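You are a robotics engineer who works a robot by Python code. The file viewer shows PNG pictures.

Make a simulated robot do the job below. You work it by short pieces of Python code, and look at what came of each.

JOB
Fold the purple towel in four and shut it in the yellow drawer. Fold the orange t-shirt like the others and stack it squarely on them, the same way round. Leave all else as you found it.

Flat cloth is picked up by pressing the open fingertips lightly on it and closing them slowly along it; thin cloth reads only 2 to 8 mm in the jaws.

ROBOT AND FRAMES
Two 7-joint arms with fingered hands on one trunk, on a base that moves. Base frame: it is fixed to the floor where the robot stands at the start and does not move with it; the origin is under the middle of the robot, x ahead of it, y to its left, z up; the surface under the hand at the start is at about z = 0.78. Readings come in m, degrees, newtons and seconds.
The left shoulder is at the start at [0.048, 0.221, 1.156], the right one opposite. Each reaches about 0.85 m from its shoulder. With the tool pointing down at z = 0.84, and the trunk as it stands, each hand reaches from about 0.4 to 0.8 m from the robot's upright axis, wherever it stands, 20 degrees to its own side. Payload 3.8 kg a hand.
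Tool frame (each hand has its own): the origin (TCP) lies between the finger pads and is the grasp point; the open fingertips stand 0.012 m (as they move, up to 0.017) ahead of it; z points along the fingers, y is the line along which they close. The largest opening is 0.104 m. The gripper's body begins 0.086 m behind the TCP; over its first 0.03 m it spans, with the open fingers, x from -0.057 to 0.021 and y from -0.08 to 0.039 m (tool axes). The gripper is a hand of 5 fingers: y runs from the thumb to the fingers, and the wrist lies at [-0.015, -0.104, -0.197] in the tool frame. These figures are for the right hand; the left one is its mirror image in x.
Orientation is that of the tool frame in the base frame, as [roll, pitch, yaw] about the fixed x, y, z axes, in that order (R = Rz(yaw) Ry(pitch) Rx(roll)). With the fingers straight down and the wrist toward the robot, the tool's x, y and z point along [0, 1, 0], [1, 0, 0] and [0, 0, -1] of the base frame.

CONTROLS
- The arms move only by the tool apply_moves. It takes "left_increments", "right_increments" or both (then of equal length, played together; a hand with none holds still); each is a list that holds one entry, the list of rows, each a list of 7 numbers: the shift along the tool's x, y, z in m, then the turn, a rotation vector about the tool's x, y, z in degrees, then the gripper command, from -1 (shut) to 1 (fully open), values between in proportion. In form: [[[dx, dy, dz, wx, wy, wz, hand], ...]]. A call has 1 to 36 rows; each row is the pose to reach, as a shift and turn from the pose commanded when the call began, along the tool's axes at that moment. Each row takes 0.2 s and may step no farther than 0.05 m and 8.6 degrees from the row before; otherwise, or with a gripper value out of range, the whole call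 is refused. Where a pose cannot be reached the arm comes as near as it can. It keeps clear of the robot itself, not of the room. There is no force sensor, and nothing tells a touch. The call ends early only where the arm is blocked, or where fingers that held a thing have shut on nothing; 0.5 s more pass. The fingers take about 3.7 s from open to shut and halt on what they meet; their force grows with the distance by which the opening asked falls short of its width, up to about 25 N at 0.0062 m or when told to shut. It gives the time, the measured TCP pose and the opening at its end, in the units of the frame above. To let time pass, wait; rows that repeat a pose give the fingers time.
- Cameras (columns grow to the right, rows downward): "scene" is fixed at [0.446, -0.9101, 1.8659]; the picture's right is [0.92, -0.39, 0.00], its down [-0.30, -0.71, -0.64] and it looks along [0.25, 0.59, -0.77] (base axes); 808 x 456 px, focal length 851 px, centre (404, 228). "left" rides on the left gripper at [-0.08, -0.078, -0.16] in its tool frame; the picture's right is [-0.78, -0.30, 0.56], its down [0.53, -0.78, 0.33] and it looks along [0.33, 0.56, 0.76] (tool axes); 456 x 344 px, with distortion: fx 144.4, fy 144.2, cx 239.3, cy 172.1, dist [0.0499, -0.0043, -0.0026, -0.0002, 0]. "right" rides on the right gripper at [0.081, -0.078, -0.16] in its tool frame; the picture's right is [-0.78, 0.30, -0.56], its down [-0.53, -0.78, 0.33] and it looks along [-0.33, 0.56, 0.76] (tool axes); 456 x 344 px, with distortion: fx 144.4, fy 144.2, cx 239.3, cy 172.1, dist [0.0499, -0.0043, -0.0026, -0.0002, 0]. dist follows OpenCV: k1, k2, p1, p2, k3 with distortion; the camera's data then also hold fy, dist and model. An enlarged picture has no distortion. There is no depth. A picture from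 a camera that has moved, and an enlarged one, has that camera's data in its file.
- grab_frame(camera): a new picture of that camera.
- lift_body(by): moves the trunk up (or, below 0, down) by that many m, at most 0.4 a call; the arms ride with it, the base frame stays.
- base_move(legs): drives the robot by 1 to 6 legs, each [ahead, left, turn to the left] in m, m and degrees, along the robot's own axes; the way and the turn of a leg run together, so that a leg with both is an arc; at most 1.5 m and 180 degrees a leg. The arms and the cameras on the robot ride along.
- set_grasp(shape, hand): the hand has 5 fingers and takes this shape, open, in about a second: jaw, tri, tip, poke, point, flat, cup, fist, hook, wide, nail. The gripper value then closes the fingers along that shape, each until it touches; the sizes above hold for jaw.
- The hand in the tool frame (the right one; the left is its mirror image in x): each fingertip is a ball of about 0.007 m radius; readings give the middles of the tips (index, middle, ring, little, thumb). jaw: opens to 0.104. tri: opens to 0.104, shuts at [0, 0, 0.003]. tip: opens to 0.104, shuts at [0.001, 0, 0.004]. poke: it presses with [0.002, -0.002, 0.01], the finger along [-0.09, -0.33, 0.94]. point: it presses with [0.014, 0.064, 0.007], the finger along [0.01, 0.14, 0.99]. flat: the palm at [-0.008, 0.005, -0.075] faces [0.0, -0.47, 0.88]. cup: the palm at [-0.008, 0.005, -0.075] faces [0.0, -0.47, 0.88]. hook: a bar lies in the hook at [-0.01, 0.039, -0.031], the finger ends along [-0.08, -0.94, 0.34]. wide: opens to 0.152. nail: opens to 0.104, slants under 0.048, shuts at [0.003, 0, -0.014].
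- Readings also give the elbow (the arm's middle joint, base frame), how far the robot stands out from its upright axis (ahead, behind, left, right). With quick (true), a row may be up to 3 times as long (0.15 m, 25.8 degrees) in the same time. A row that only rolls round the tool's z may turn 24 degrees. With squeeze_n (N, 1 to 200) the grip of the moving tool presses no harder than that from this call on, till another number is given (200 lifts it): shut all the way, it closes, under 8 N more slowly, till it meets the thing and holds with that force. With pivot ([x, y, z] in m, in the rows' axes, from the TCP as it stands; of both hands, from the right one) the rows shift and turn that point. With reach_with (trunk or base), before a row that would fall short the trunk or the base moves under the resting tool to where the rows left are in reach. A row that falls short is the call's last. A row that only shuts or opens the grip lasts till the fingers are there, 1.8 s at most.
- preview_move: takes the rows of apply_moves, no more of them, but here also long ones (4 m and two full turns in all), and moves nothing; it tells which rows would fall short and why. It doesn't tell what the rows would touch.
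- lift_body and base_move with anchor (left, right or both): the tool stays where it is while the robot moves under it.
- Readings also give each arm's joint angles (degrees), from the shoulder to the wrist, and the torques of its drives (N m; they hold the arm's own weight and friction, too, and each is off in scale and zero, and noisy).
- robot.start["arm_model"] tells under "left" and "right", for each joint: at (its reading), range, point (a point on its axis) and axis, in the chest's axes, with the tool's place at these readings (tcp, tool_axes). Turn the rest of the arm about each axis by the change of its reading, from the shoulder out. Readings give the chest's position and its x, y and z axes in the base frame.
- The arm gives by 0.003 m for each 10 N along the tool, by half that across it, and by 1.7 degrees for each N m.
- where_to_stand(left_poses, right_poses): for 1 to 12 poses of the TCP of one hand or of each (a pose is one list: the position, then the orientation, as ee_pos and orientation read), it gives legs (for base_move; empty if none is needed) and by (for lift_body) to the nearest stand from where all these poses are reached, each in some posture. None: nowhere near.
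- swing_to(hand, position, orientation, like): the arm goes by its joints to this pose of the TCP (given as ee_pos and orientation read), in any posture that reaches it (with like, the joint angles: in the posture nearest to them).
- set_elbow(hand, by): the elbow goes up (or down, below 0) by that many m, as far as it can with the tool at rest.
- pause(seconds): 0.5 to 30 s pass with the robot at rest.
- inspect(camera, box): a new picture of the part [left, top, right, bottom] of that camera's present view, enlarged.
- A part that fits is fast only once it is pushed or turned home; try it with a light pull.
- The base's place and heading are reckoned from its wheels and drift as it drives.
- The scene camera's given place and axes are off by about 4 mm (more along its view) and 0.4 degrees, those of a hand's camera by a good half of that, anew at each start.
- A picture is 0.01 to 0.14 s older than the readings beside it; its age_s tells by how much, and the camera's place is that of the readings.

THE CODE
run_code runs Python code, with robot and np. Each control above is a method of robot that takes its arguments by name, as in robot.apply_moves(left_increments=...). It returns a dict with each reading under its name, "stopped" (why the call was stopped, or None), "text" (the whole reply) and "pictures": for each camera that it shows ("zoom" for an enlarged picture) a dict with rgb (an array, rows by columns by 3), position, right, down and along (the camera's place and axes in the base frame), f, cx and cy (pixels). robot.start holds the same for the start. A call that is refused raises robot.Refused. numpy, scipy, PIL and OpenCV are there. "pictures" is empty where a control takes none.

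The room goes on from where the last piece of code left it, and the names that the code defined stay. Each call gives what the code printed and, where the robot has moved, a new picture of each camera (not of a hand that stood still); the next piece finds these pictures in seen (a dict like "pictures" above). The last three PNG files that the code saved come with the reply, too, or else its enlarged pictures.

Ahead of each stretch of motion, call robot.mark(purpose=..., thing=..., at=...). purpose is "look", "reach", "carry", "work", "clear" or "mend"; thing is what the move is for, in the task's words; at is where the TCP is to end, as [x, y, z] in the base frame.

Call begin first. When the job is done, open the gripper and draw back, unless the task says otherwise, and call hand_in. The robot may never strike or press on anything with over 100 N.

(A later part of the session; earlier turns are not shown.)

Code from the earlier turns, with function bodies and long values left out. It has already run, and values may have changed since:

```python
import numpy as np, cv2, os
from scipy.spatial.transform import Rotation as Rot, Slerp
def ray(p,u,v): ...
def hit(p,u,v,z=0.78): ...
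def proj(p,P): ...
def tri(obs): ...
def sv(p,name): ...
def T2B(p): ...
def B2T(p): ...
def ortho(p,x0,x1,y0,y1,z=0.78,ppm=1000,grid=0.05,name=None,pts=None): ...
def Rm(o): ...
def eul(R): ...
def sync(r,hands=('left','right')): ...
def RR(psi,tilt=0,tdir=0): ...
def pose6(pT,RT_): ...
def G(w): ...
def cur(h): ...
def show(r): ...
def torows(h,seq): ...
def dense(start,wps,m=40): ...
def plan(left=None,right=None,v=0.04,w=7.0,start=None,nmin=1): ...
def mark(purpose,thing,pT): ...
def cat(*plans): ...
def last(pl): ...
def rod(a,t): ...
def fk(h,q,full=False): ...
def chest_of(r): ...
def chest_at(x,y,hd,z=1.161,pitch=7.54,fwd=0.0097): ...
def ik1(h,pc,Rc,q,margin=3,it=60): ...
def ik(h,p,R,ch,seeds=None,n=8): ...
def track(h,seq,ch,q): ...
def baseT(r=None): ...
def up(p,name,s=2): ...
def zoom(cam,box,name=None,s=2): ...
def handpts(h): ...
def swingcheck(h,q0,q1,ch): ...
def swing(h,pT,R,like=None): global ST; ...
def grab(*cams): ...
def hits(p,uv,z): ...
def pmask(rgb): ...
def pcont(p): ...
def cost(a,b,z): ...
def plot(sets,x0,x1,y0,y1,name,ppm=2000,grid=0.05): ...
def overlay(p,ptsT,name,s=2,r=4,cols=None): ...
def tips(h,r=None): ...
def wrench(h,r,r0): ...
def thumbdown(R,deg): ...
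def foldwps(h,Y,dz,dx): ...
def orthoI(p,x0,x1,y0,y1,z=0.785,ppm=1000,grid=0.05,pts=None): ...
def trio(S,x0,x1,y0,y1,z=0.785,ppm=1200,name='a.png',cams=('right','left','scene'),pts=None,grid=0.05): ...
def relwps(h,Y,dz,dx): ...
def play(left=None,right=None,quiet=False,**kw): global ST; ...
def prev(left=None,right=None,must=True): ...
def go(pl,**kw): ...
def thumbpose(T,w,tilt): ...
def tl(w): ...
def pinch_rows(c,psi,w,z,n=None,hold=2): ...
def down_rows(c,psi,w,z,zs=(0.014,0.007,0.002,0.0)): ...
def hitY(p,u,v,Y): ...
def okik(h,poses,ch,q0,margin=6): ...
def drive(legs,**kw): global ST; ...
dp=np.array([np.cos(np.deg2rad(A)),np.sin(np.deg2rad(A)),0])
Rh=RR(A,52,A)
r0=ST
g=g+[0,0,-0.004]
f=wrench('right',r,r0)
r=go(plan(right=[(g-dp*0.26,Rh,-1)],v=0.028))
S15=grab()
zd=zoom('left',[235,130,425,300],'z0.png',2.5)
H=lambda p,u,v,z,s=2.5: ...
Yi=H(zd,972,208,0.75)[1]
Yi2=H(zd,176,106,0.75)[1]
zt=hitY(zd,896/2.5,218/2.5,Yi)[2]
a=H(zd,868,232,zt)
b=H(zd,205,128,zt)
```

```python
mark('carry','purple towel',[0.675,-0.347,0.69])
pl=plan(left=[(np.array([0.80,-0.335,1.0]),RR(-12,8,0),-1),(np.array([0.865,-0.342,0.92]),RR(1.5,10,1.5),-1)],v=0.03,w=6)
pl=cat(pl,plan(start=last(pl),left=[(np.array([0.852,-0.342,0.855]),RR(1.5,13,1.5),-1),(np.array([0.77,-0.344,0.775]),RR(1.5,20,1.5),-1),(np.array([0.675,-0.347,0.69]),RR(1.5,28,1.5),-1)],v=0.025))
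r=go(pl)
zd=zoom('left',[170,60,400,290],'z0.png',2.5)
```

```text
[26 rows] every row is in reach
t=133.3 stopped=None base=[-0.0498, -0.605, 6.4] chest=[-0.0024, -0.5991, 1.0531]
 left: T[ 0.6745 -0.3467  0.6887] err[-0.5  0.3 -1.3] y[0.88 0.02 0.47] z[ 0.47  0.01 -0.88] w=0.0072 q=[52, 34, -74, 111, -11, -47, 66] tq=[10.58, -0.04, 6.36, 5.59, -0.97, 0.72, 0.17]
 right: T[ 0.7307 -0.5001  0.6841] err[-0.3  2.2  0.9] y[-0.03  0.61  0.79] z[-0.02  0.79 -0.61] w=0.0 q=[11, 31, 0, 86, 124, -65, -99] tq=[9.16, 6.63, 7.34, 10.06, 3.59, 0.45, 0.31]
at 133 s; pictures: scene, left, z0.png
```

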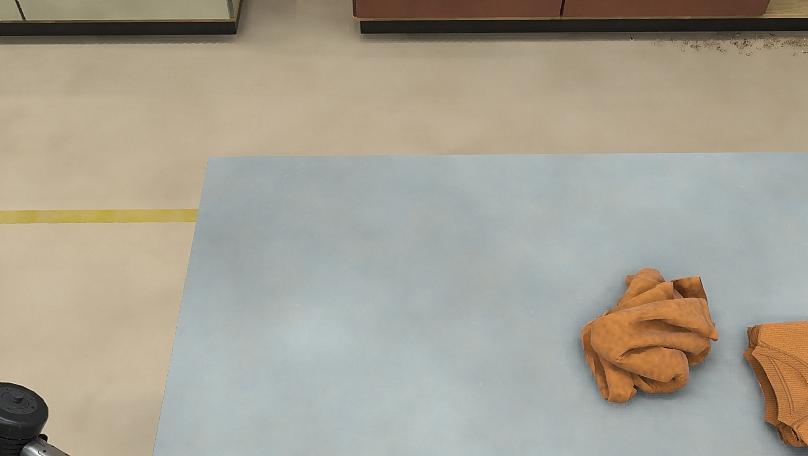

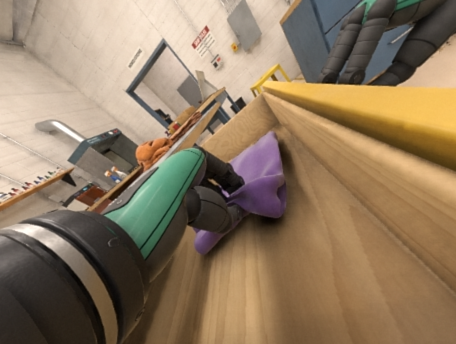

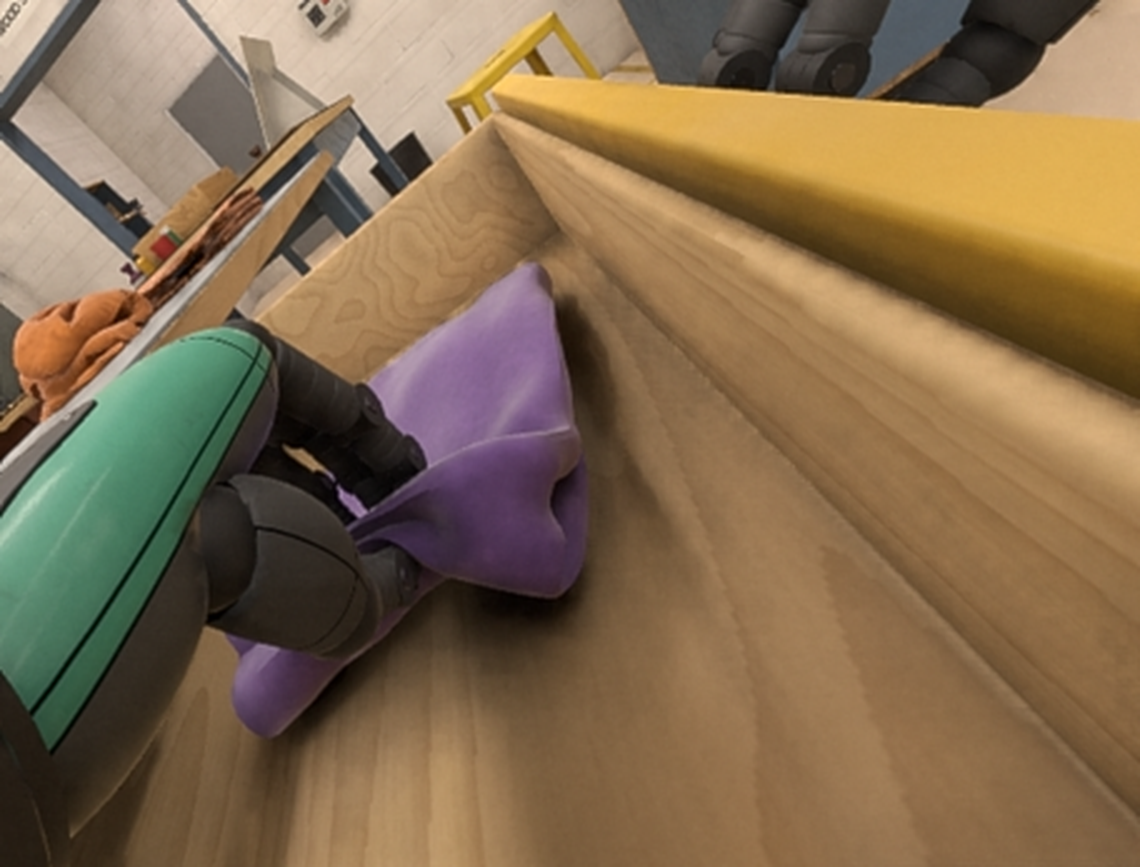

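```python
p,R=cur('left');p=p+[-0.008,0,-0.004]
pl=dict(left=[(p,R,-1),(p,R,G(0.018)),(p,R,G(0.028)),(p+[-0.003,0,0.002],R,G(0.038)),(p+[-0.012,0,0.008],R,G(0.045)),(p+[-0.022,0,0.022],R,G(0.05))])
pl=cat(pl,plan(start=last(pl),left=[(np.array([0.64,-0.335,0.77]),RR(0,20,0),G(0.06)),(np.array([0.70,-0.26,0.90]),RR(-5,0,0),G(0.07))],v=0.035))
mark('clear','purple towel',[0.70,-0.26,0.90])
r=go(pl)
zd=zoom('left',[220,110,420,300],'z0.png',2.5);orthoI(zd,0.52,0.96,-0.48,-0.2,z=0.67,ppm=2000).save('a.png')
```

```text
[14 rows] every row is in reach
t=137.5 stopped=None base=[-0.0499, -0.605, 6.4] chest=[-0.0025, -0.5991, 1.0531]
 left: T[ 0.7003 -0.2595  0.8986] err[ 0.3  0.5 -1.4] y[ 1.   -0.09 -0.  ] z[-0. -0. -1.] w=0.0711 q=[90, 31, -62, 97, 63, -77, 25] tq=[15.12, 0.53, 7.59, 2.28, -0.56, 1.02, 0.12]
 right: T[ 0.7306 -0.5002  0.6841] err[-0.4  2.   0.9] y[-0.03  0.61  0.79] z[-0.02  0.79 -0.61] w=0.0 q=[11, 31, 0, 86, 124, -65, -99] tq=[9.31, 6.36, 7.12, 9.86, 3.67, 0.37, 0.3]
at 137 s; pictures: scene, left, z0.png, a.png
```

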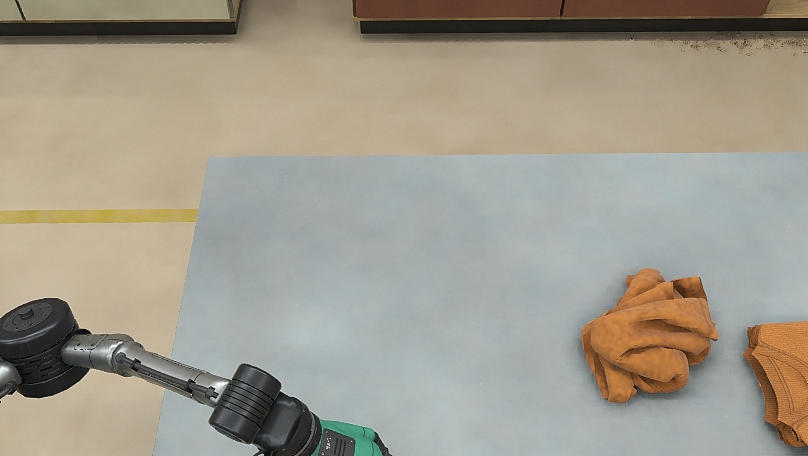

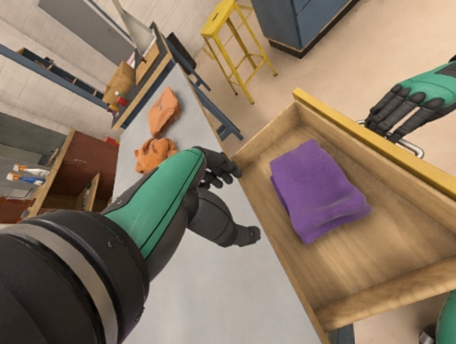

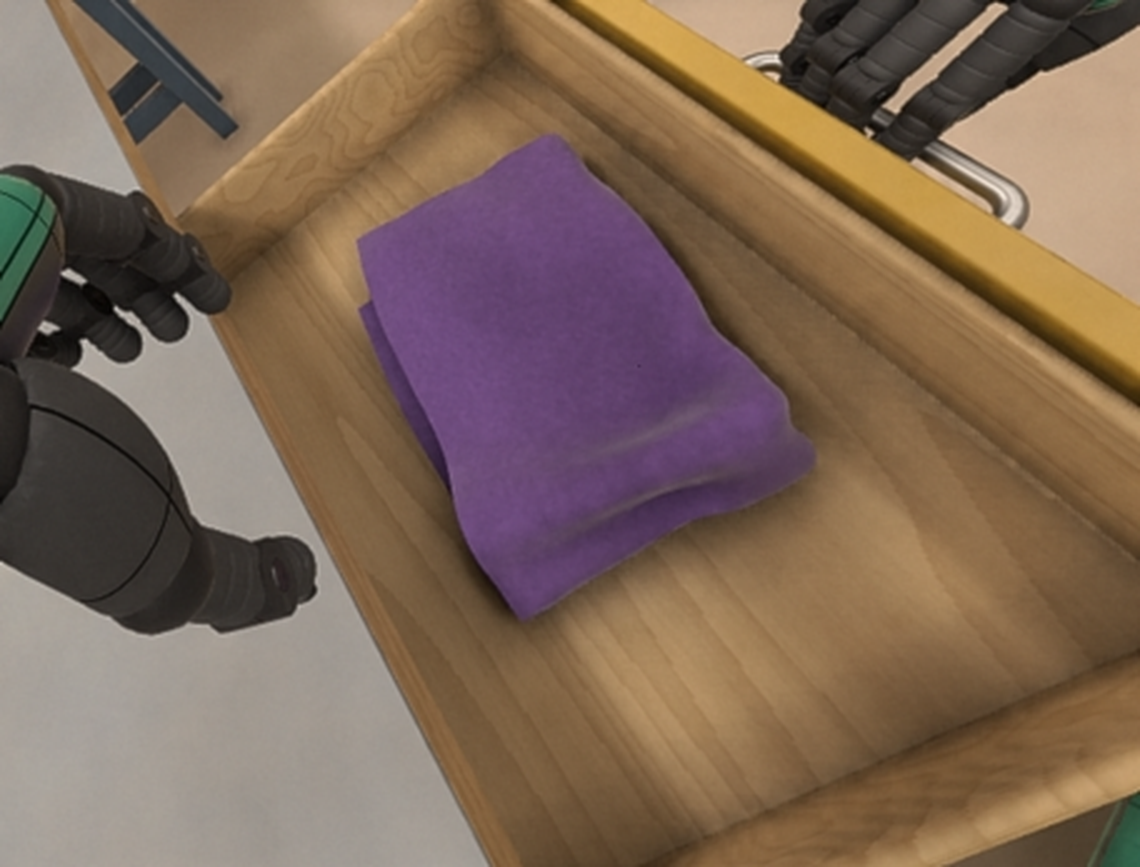

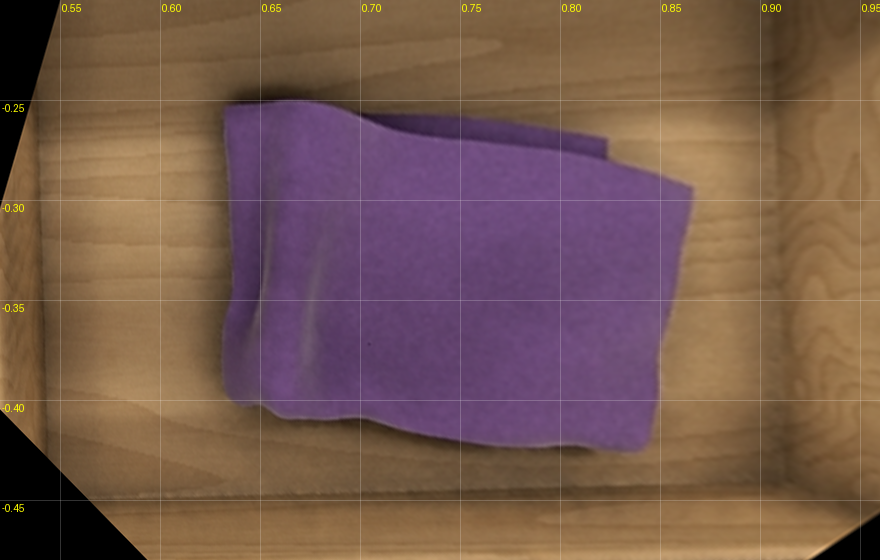

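```python
Rf=Rot.from_euler('x',8,degrees=True).as_matrix()@RR(0,8,0)
print(Rf.round(2))
c=np.array([0.672,-0.289,0.679]);w=0.052
mark('mend','purple towel',c)
pl=plan(left=[(np.array([0.675,-0.30,0.79]),Rf,G(w)),(c+[0,0,0.025],Rf,G(w))],v=0.035)
pl['left']+=[(c+[0,0,d],Rf,G(w)) for d in(0.012,0.004,0)]
r=go(pl)
zd=zoom('left',[170,90,350,270],'z0.png',2.5)
```

```text
[[ 0.    0.99  0.14]
 [ 0.99 -0.02  0.14]
 [ 0.14  0.14 -0.98]]
[11 rows] every row is in reach
t=140.4 stopped=None base=[-0.0498, -0.605, 6.4] chest=[-0.0024, -0.5991, 1.053]
 left: T[ 0.6718 -0.2886  0.678 ] err[-0.2  0.4 -1. ] y[ 0.99 -0.02  0.14] z[ 0.14  0.14 -0.98] w=0.0524 q=[69, 34, -79, 105, 21, -58, 47] tq=[12.27, 0.4, 6.79, 4.11, -0.69, 0.65, 0.1]
 right: T[ 0.7307 -0.5003  0.6841] err[-0.4  1.9  0.9] y[-0.03  0.61  0.79] z[-0.02  0.79 -0.61] w=0.0 q=[11, 31, 0, 86, 124, -65, -99] tq=[9.28, 6.41, 7.08, 10.27, 3.65, 0.45, 0.31]
at 140 s; pictures: scene, left, z0.png
```

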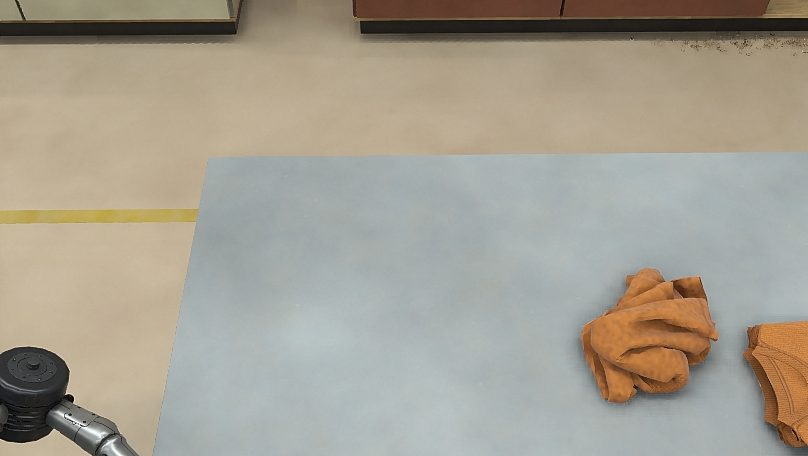

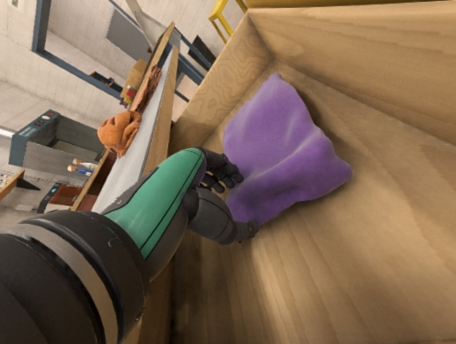

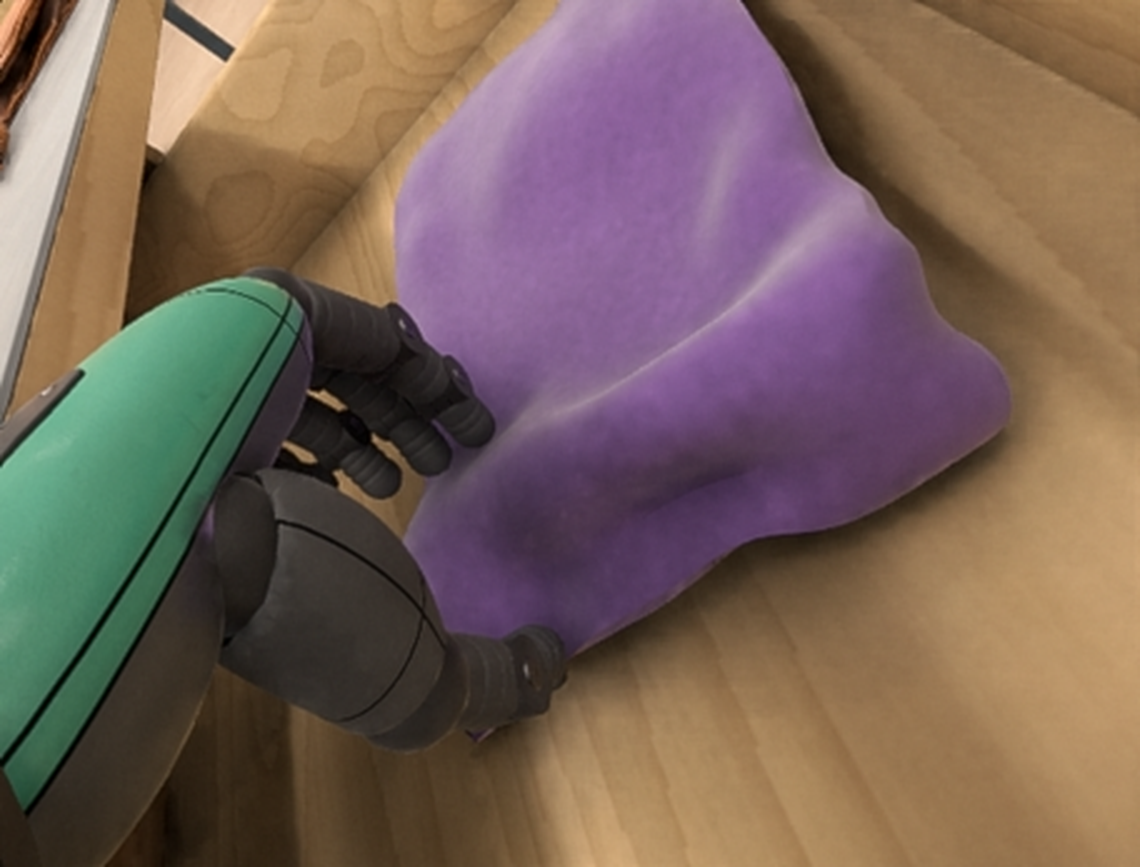

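```python
n=10
seq=[(c+[0,0,-0.004],Rf,G(w))]+[(c+[-0.008*i/n,0,-0.004],Rf,G(w*(1-i/n))) for i in range(1,n+1)]
r=play(left=seq+[seq[-1]])
zd=zoom('left',[170,60,370,270],'z0.png',2.5);orthoI(zd,0.52,0.96,-0.48,-0.2,z=0.668,ppm=2000).save('a.png')
```

```text
t=144.2 stopped=None base=[-0.0499, -0.605, 6.4] chest=[-0.0026, -0.5993, 1.053]
 left: T[ 0.6634 -0.2885  0.6755] err[-0.6  0.5  0.5] y[ 0.99 -0.02  0.14] z[ 0.14  0.13 -0.98] w=0.0137 q=[68, 36, -79, 106, 20, -58, 48] tq=[11.27, 1.31, 5.67, 3.17, -0.44, 0.14, 0.06]
 right: T[ 0.7307 -0.5004  0.6842] err[-0.3  1.8  1. ] y[-0.03  0.61  0.79] z[-0.02  0.79 -0.61] w=0.0 q=[11, 31, 0, 86, 124, -65, -99] tq=[9.19, 6.43, 7.09, 10.29, 3.73, 0.36, 0.31]
at 144 s; pictures: scene, left, z0.png, a.png
```

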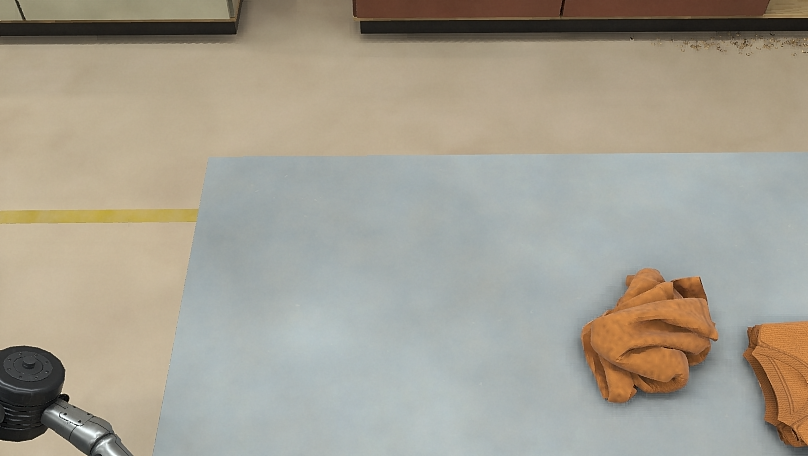

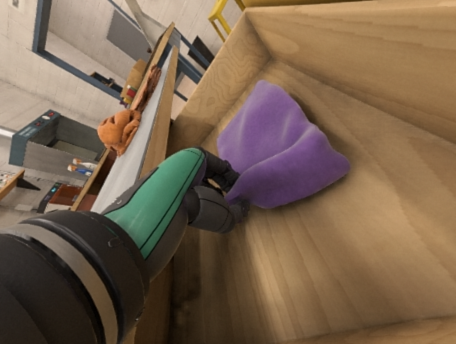

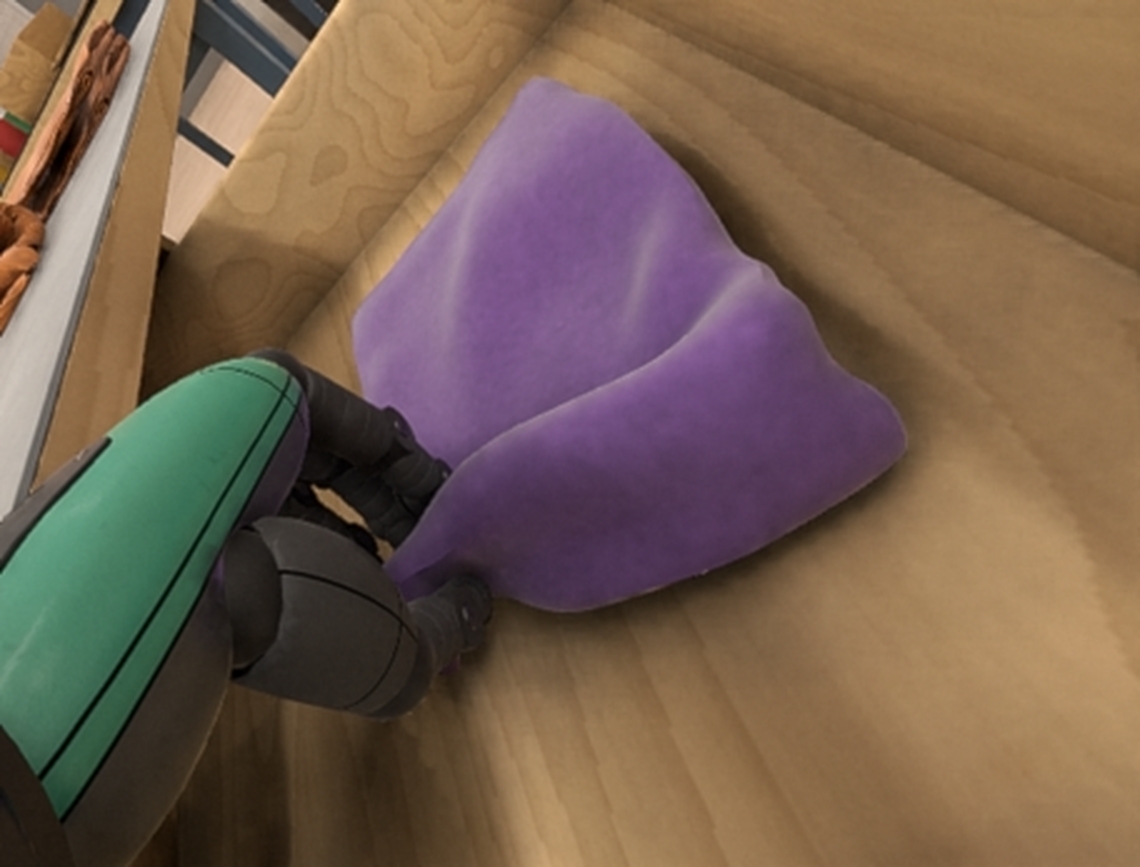

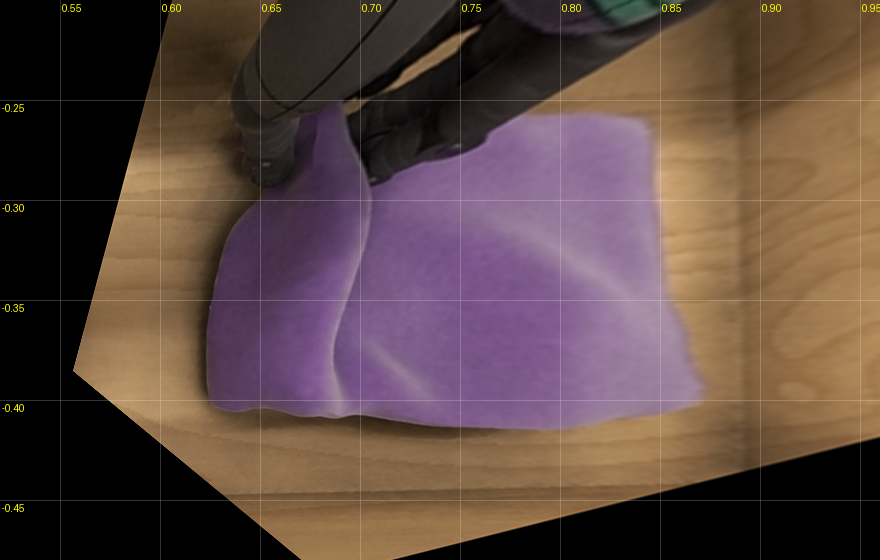

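```python
p,R=cur('left');R2=Rot.from_euler('x',6,degrees=True).as_matrix()@RR(0,24,0)
pl=plan(left=[(p+[-0.002,0,0.006],R2,-1)],w=6)
p=p+[-0.002,0,0.006]
pl['left']+=[(p+[-0.004,0,0],R2,G(0.022)),(p+[-0.010,0,0.001],R2,G(0.032)),(p+[-0.016,0,0.003],R2,G(0.042)),(p+[-0.024,0,0.012],R2,G(0.048)),(p+[-0.032,0,0.028],R2,G(0.052))]
pl=cat(pl,plan(start=last(pl),left=[(np.array([0.63,-0.30,0.78]),RR(0,16,0),G(0.06)),(np.array([0.70,-0.26,0.90]),RR(-5,0,0),G(0.07))],v=0.035))
mark('clear','purple towel',[0.70,-0.26,0.90])
r=go(pl)
zd=zoom('left',[220,110,420,300],'z0.png',2.5);orthoI(zd,0.52,0.96,-0.48,-0.2,z=0.662,ppm=2000).save('a.png')
```

```text
[17 rows] every row is in reach
t=148.2 stopped=None base=[-0.0499, -0.605, 6.4] chest=[-0.0024, -0.5991, 1.0529]
 left: T[ 0.7001 -0.2597  0.8992] err[ 0.1  0.3 -0.8] y[ 1.   -0.08 -0.  ] z[-0. -0. -1.] w=0.0718 q=[93, 32, -66, 97, 65, -75, 26] tq=[15.94, -0.3, 8.08, 1.63, -0.43, 0.82, 0.04]
 right: T[ 0.7307 -0.5004  0.6841] err[-0.3  1.8  0.9] y[-0.03  0.61  0.79] z[-0.02  0.79 -0.61] w=0.0 q=[11, 31, 0, 86, 124, -65, -99] tq=[9.72, 6.55, 6.92, 10.26, 3.73, 0.38, 0.3]
at 148 s; pictures: scene, left, z0.png, a.png
```

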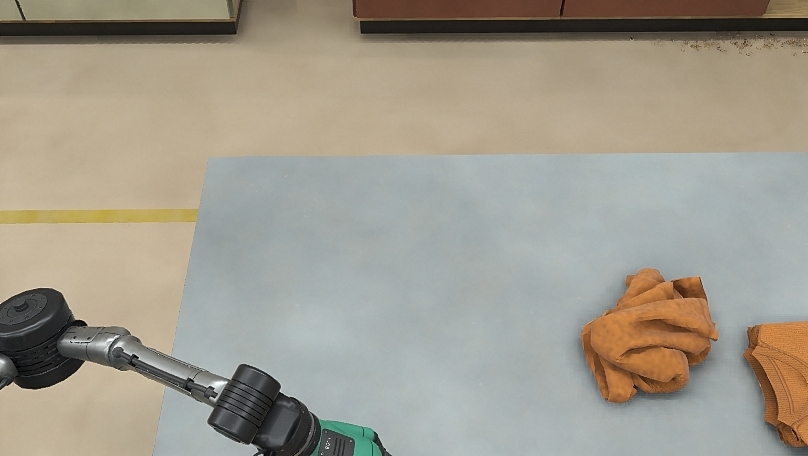

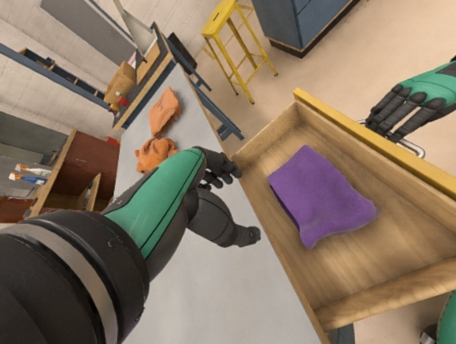

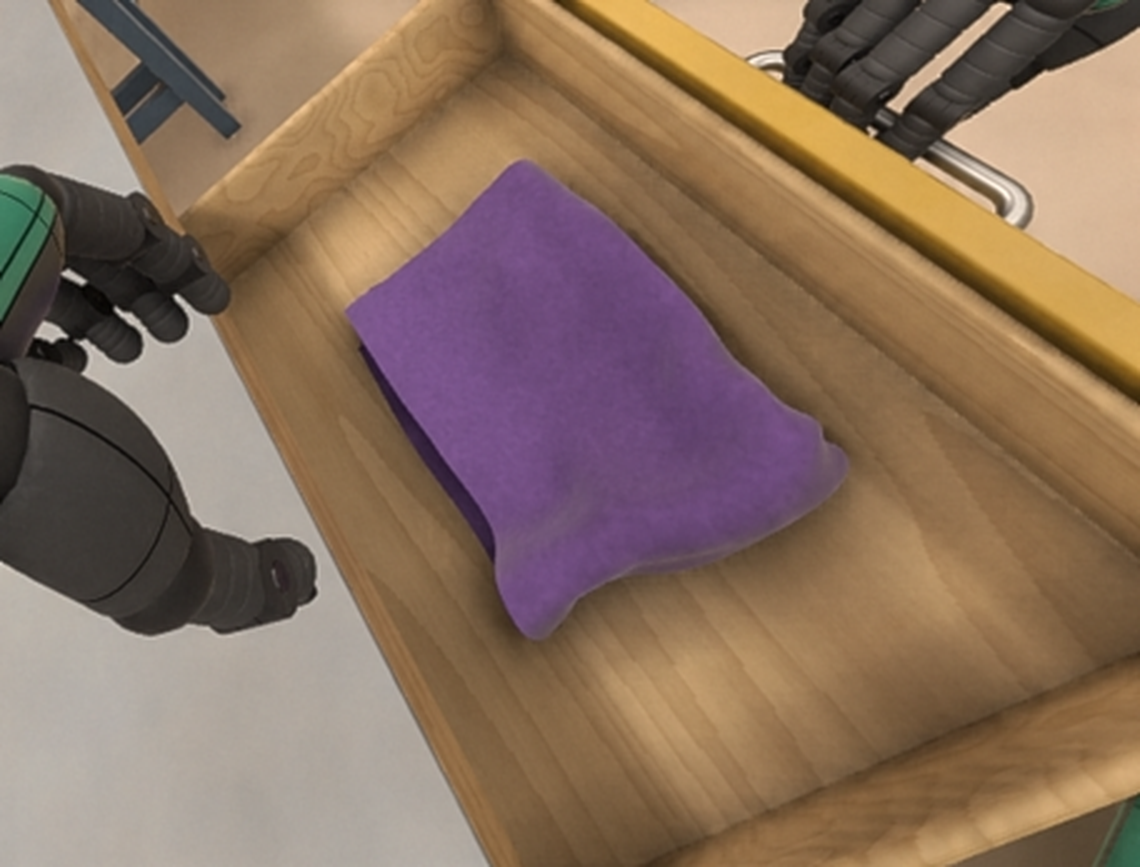

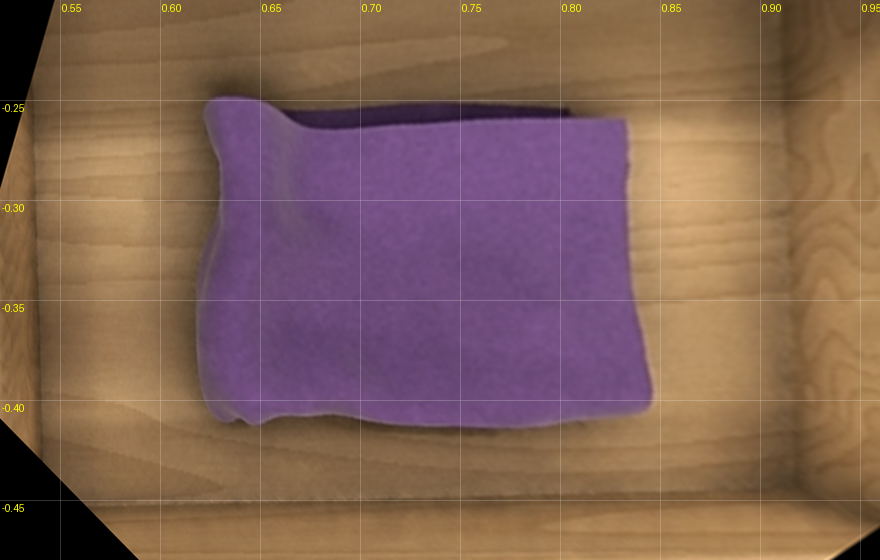

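```python
mark('work','yellow drawer',g)
pl=plan(right=[(g-dp*0.02,Rh,-1)],v=0.03)
pl['right']=pl['right'][:-1]+[(g-dp*d,Rh,-1) for d in(0.018,0.008,0.001,-0.003,-0.005)]
r=go(pl);print(wrench('right',r,r0))
zl=zoom('left',[200,60,400,280],'z0.png',2);zb=zoom('right',[0,0,330,290],'z1.png',2)
```

```text
[14 rows] every row is in reach
t=151.1 stopped=None base=[-0.0499, -0.6051, 6.4] chest=[-0.0027, -0.5995, 1.0531]
 left: T[ 0.6998 -0.2603  0.8993] err[-0.2 -0.3 -0.7] y[ 1.   -0.08 -0.  ] z[-0. -0. -1.] w=0.0718 q=[93, 33, -66, 97, 65, -75, 26] tq=[15.43, 0.11, 8.06, 1.76, -0.49, 0.92, 0.1]
 right: T[ 0.7255 -0.2399  0.6844] err[ 1.8 -2.6  1.2] y[-0.02  0.61  0.79] z[-0.02  0.79 -0.61] w=0.0 q=[39, 7, -20, 64, 108, -48, -98] tq=[15.24, -3.44, 2.46, 14.39, 2.96, 0.4, 0.32]
[-1.7 -7.4 -9.2]
at 151 s; pictures: scene, right, z0.png, z1.png
```

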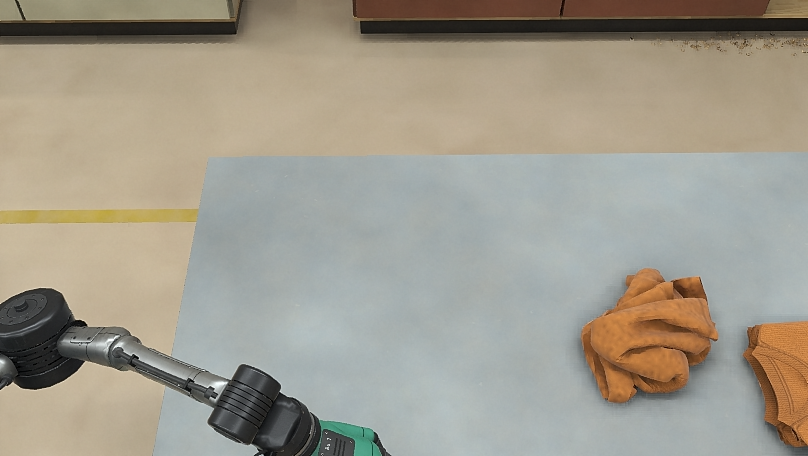

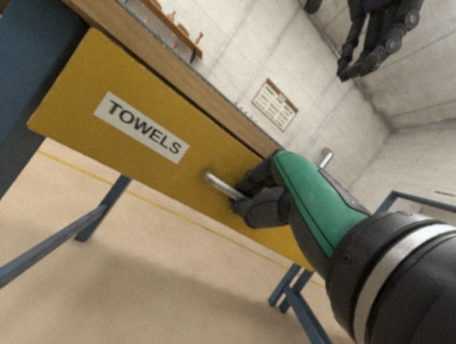

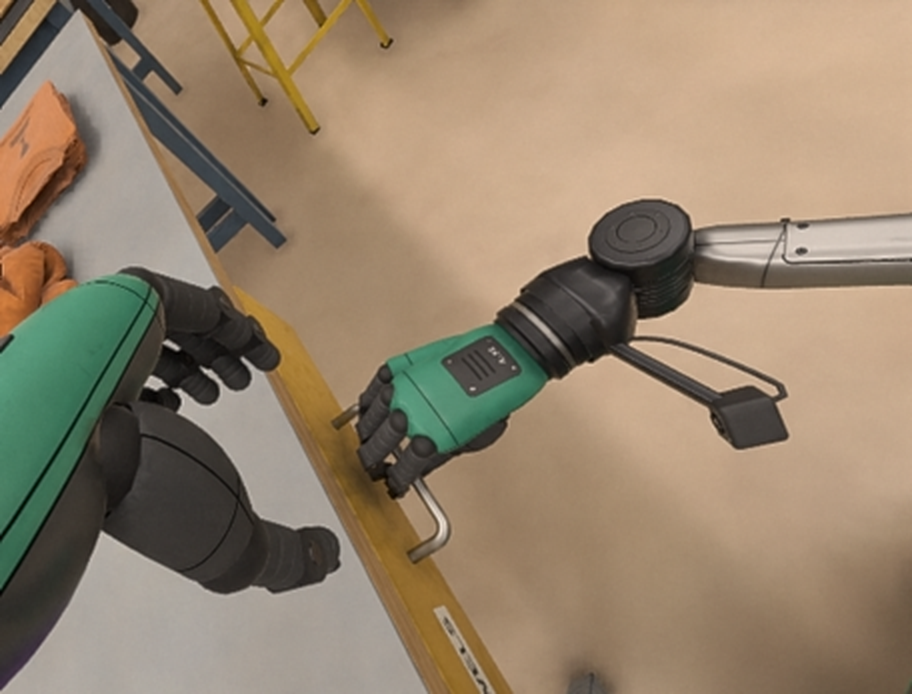

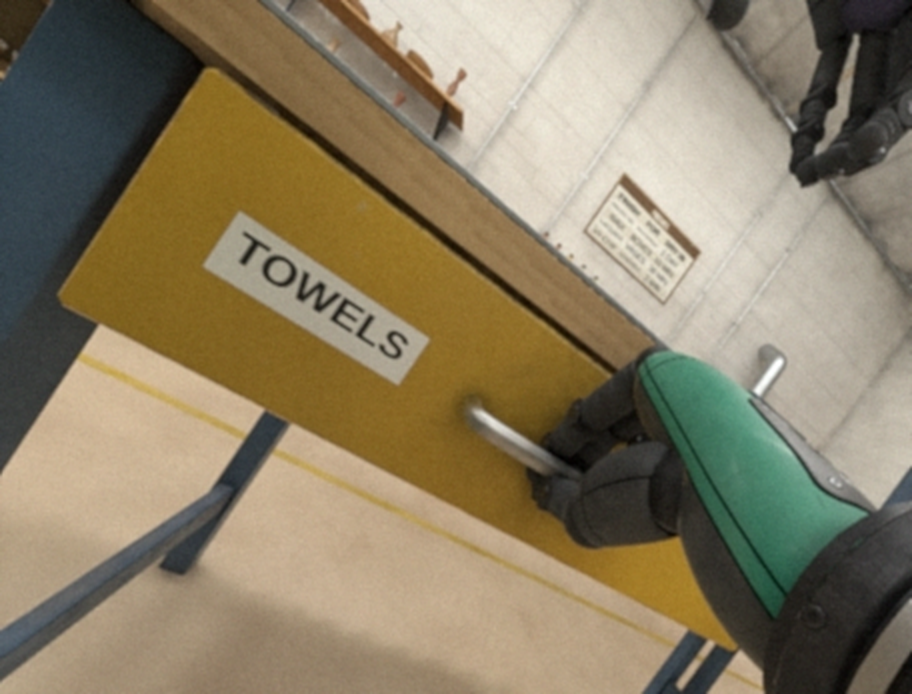

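```python
seq=[(g+dp*0.002+Rh@[0,-0.001*i,0],Rh,G(w_)) for i,w_ in enumerate((0.008,0.016,0.024,0.028))]+[(g+Rh@[0,-0.004,-0.015],Rh,G(0.03)),(g+Rh@[0,-0.004,-0.045],Rh,G(0.034))]
pl=dict(right=seq)
pl=cat(pl,plan(start=last(pl),right=[(np.array([0.76,-0.36,0.80]),RR(80,40,80),G(0.05)),(np.array([0.80,-0.45,0.93]),RR(45,20,45),G(0.07))],v=0.04))
mark('clear','yellow drawer',[0.80,-0.45,0.93])
r=go(pl)
S16=grab()
for c,nm in(('left','z0.png'),('right','z1.png')):
    u,v=proj(S16[c],T2B([1.40,-0.04,0.81]));z=zoom(c,[u-38,v-29,u+38,v+29],nm,2.5);S16[c+'z']=z
```

```text
[17 rows] every row is in reach
t=156.1 stopped=None base=[-0.0498, -0.605, 6.4] chest=[-0.0032, -0.5992, 1.0532]
 left: T[ 0.6994 -0.2602  0.8995] err[-0.6 -0.2 -0.5] y[ 1.   -0.08 -0.  ] z[-0. -0. -1.] w=0.0718 q=[93, 33, -66, 97, 65, -75, 26] tq=[15.56, 0.11, 8.01, 1.73, -0.49, 0.89, 0.09]
 right: T[ 0.7998 -0.4497  0.9308] err[-0.2  0.3  0.8] y[0.66 0.66 0.34] z[ 0.24  0.24 -0.94] w=0.0695 q=[51, 45, -19, 122, 42, -77, 24] tq=[9.5, 3.79, 5.13, 3.39, -0.66, 1.08, 0.22]
at 156 s; pictures: scene, right, z0.png, z1.png
```

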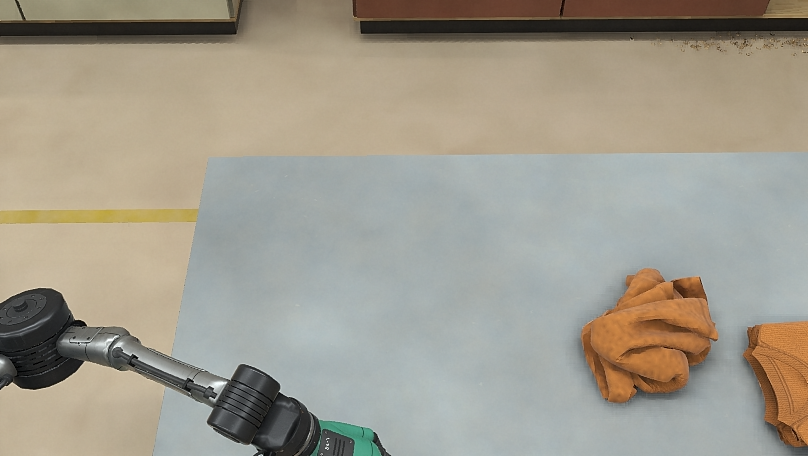

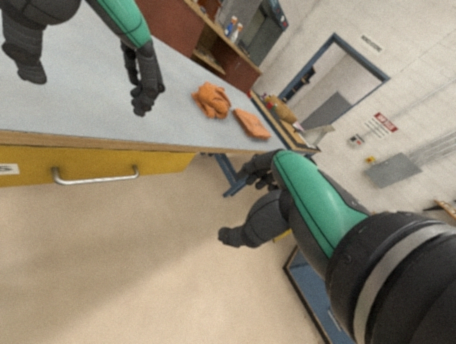

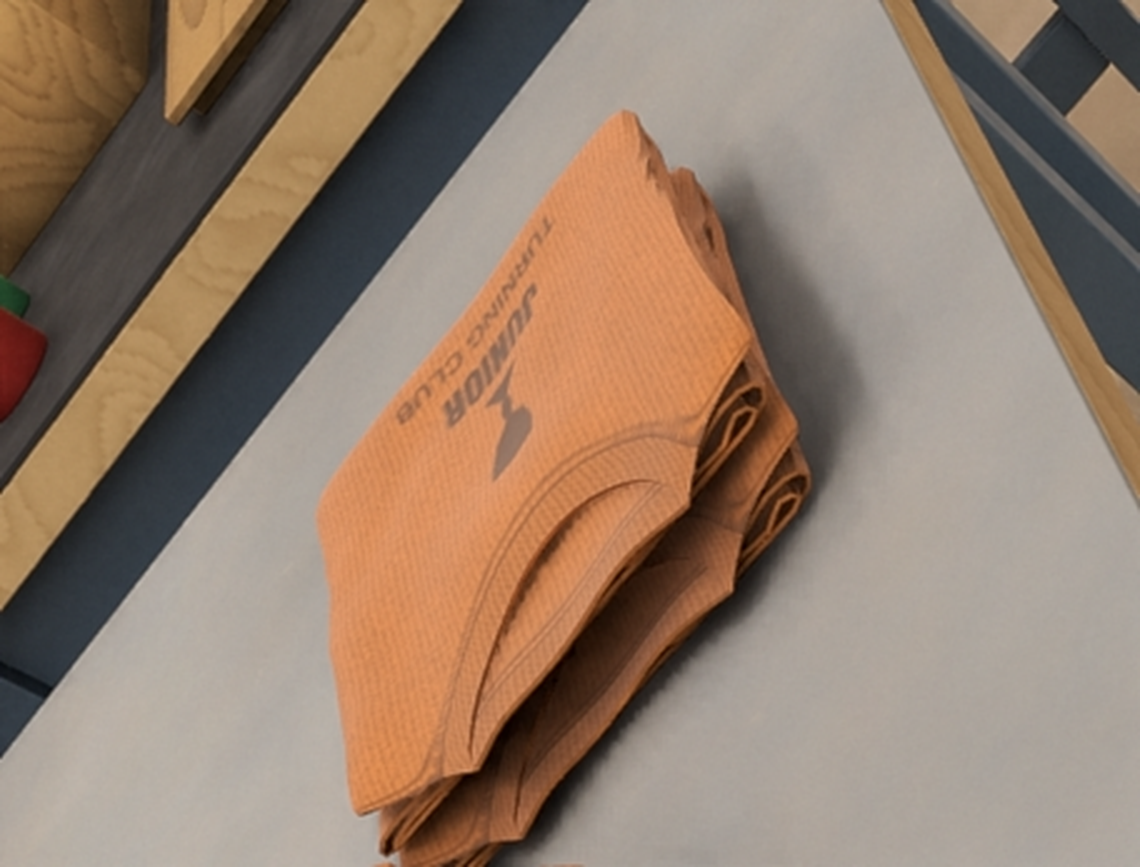

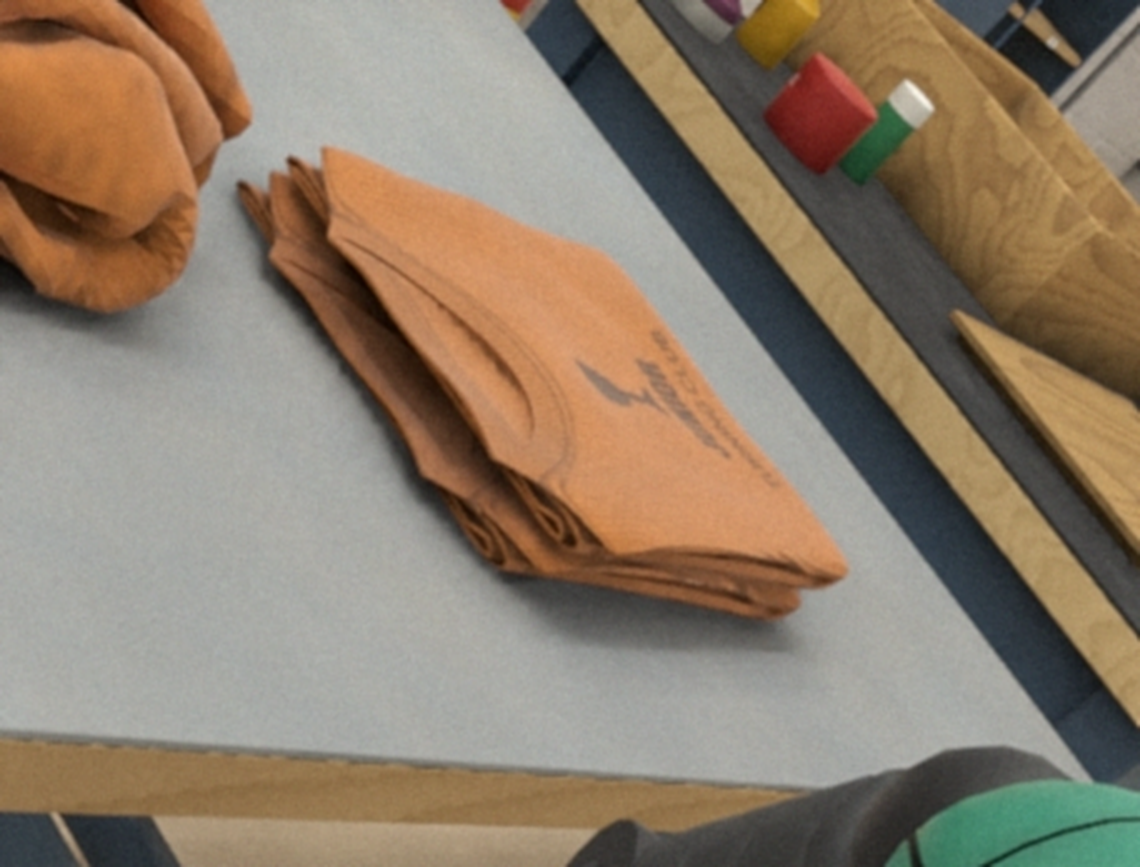

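```python
A_=S16['leftz'];B_=S16['rightz']
for n,a,b in(('collar-',(690,503),(495,459)),('collar+',(476,771),(329,238)),('sh-',(750,338),(612,553)),('sh+',(357,813),(325,148)),('fold-',(625,112),(846,572)),('fold+',(319,512),(605,250)),('lowcollar-',(733,590),(421,476)),('lowcollar+',(522,838),(270,257))):
    X,e=tri([(A_,a[0]/2.5,a[1]/2.5),(B_,b[0]/2.5,b[1]/2.5)]);print(n,B2T(X).round(3),np.round(e,4),H(A_,*a,0.825))
zs_=zoom('scene',[570,255,730,415],'z0.png',2)
u,v=proj(S16['right'],T2B([1.14,0.04,0.82]));zoom('right',[u-30,v-23,u+30,v+23],'z1.png',2.5);
```

```text
collar- [ 1.276 -0.092  0.817] [0.0036 0.0036] [ 1.245 -0.103  0.825]
collar+ [1.271 0.017 0.816] [0.0041 0.0041] [ 1.235 -0.002  0.825]
sh- [ 1.307 -0.133  0.822] [0.0026 0.0026] [ 1.29  -0.138  0.825]
sh+ [1.296 0.064 0.825] [0.0045 0.0045] [1.281 0.056 0.825]
fold- [ 1.513 -0.109  0.827] [0.0032 0.0032] [ 1.507 -0.111  0.825]
fold+ [1.491 0.073 0.831] [0.0055 0.0055] [1.492 0.074 0.825]
lowcollar- [ 1.265 -0.082  0.797] [0.0033 0.0033] [ 1.187 -0.111  0.825]
lowcollar+ [1.26  0.023 0.798] [0.0043 0.0043] [ 1.182 -0.019  0.825]
at 156 s; pictures: z0.png, z1.png
```

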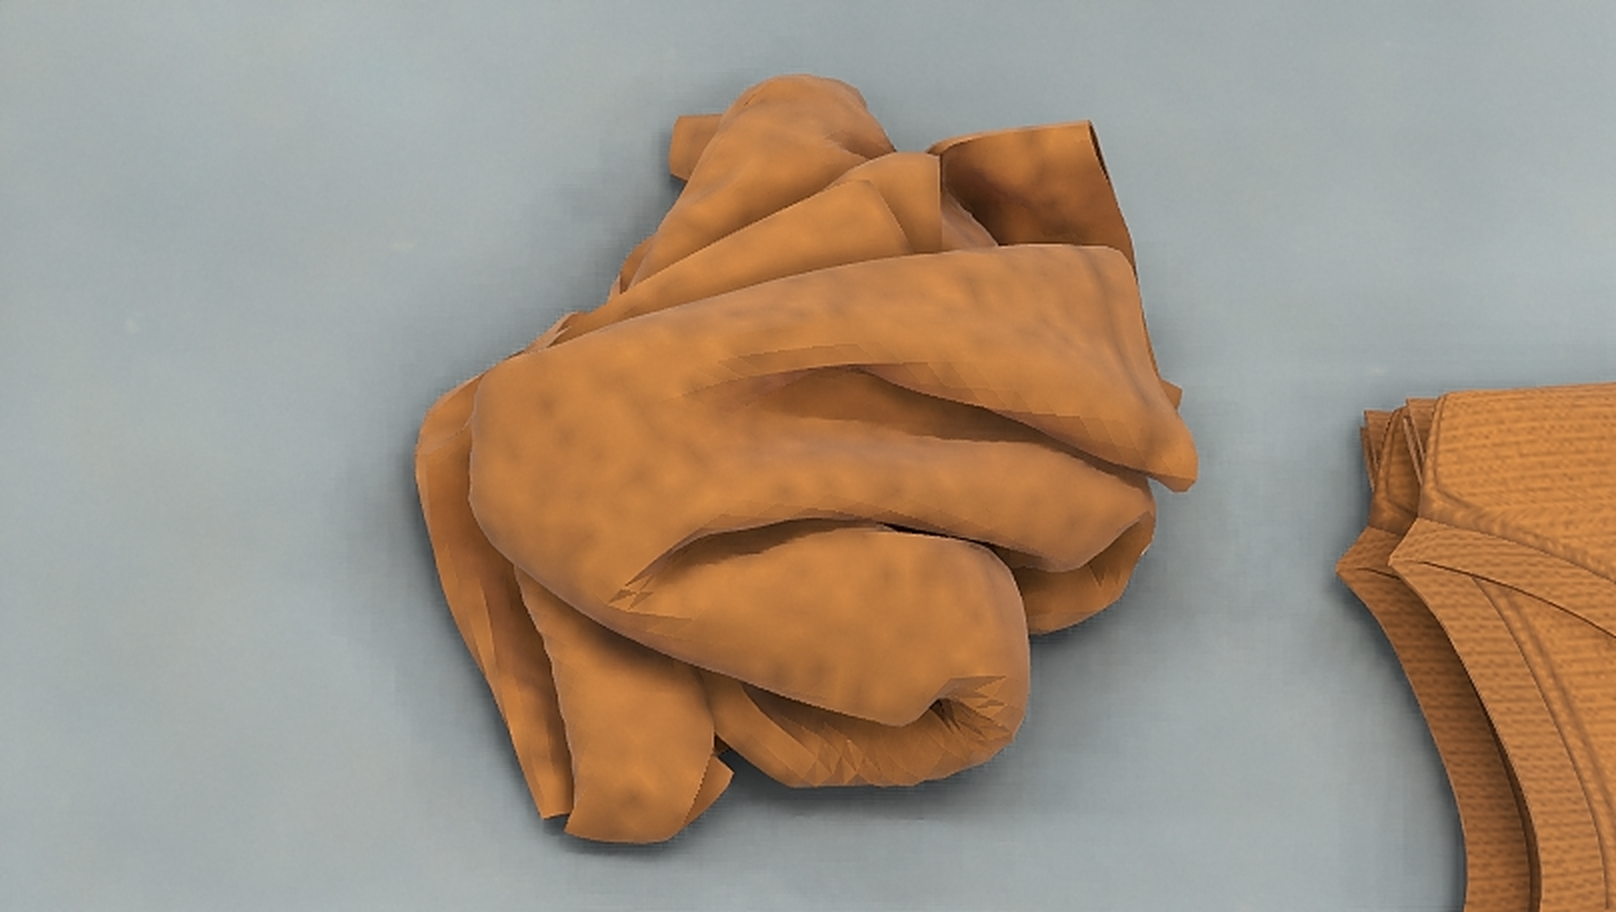

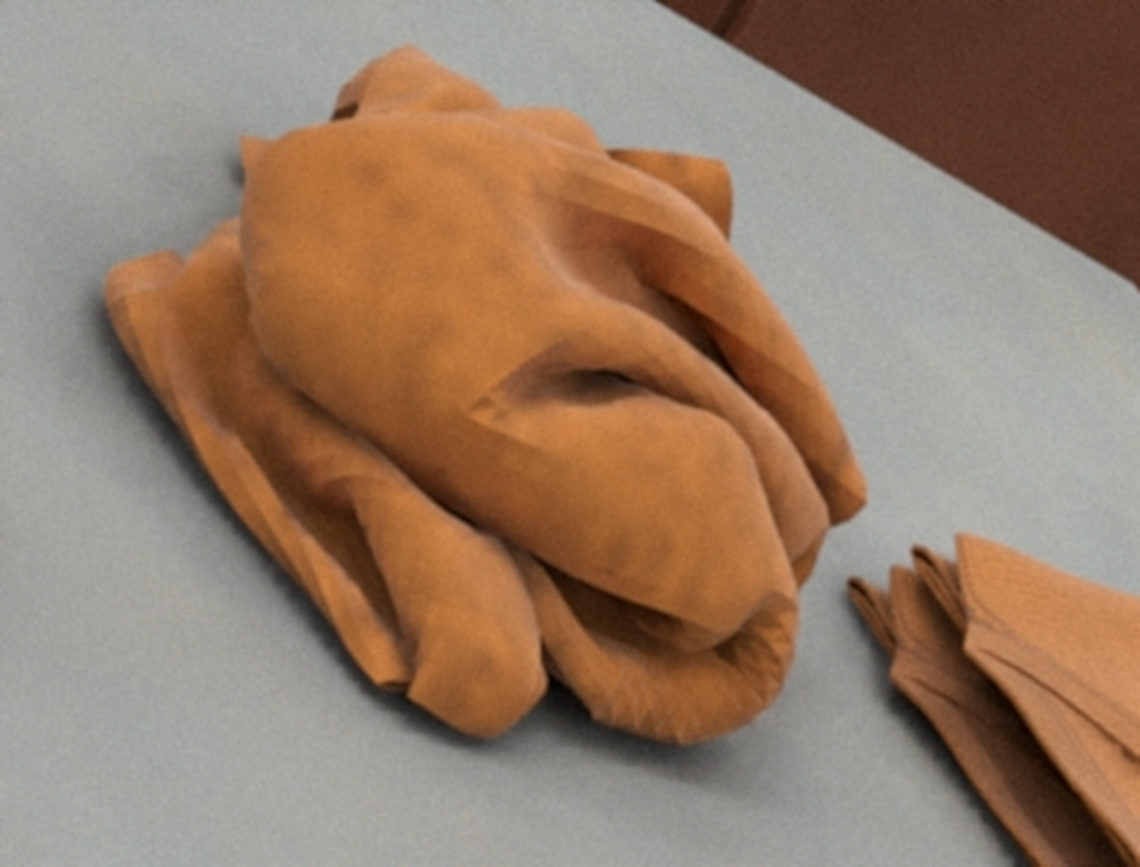

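```python
mark('reach','orange t-shirt',[1.02,0.17,1.0])
r=robot.lift_body(by=0.11);ST=r;sync(r)
r=drive([[-0.04,0.612,-29.5],[0,0.40,0],[0,0.74,-90],[0.08,0.52,0]])
```

```text
t=170.6 stopped=None base=[1.1887, 0.2975, -115.8] chest=[1.1872, 0.2937, 1.1708]
 left: T[0.9744 0.1426 1.0098] err[0. 0. 0.] y[-0.6 -0.8 -0. ] z[ 0.  0. -1.] w=0.0718 q=[72, 21, -49, 86, 52, -82, 14] tq=[16.95, -0.73, 6.46, 3.77, -0.43, 0.88, 0.12]
 right: T[0.7599 0.1582 1.0402] err[0. 0. 0.] y[ 0.21 -0.92  0.34] z[ 0.08 -0.33 -0.94] w=0.0695 q=[46, 40, -21, 113, 40, -74, 20] tq=[10.31, 3.63, 5.26, 4.57, -0.32, 1.14, 0.17]
baseT [  0.976   0.741 -92.67 ] [0.67, 0.38, 0.38, 0.48]
at 171 s; pictures: scene, right, left
```

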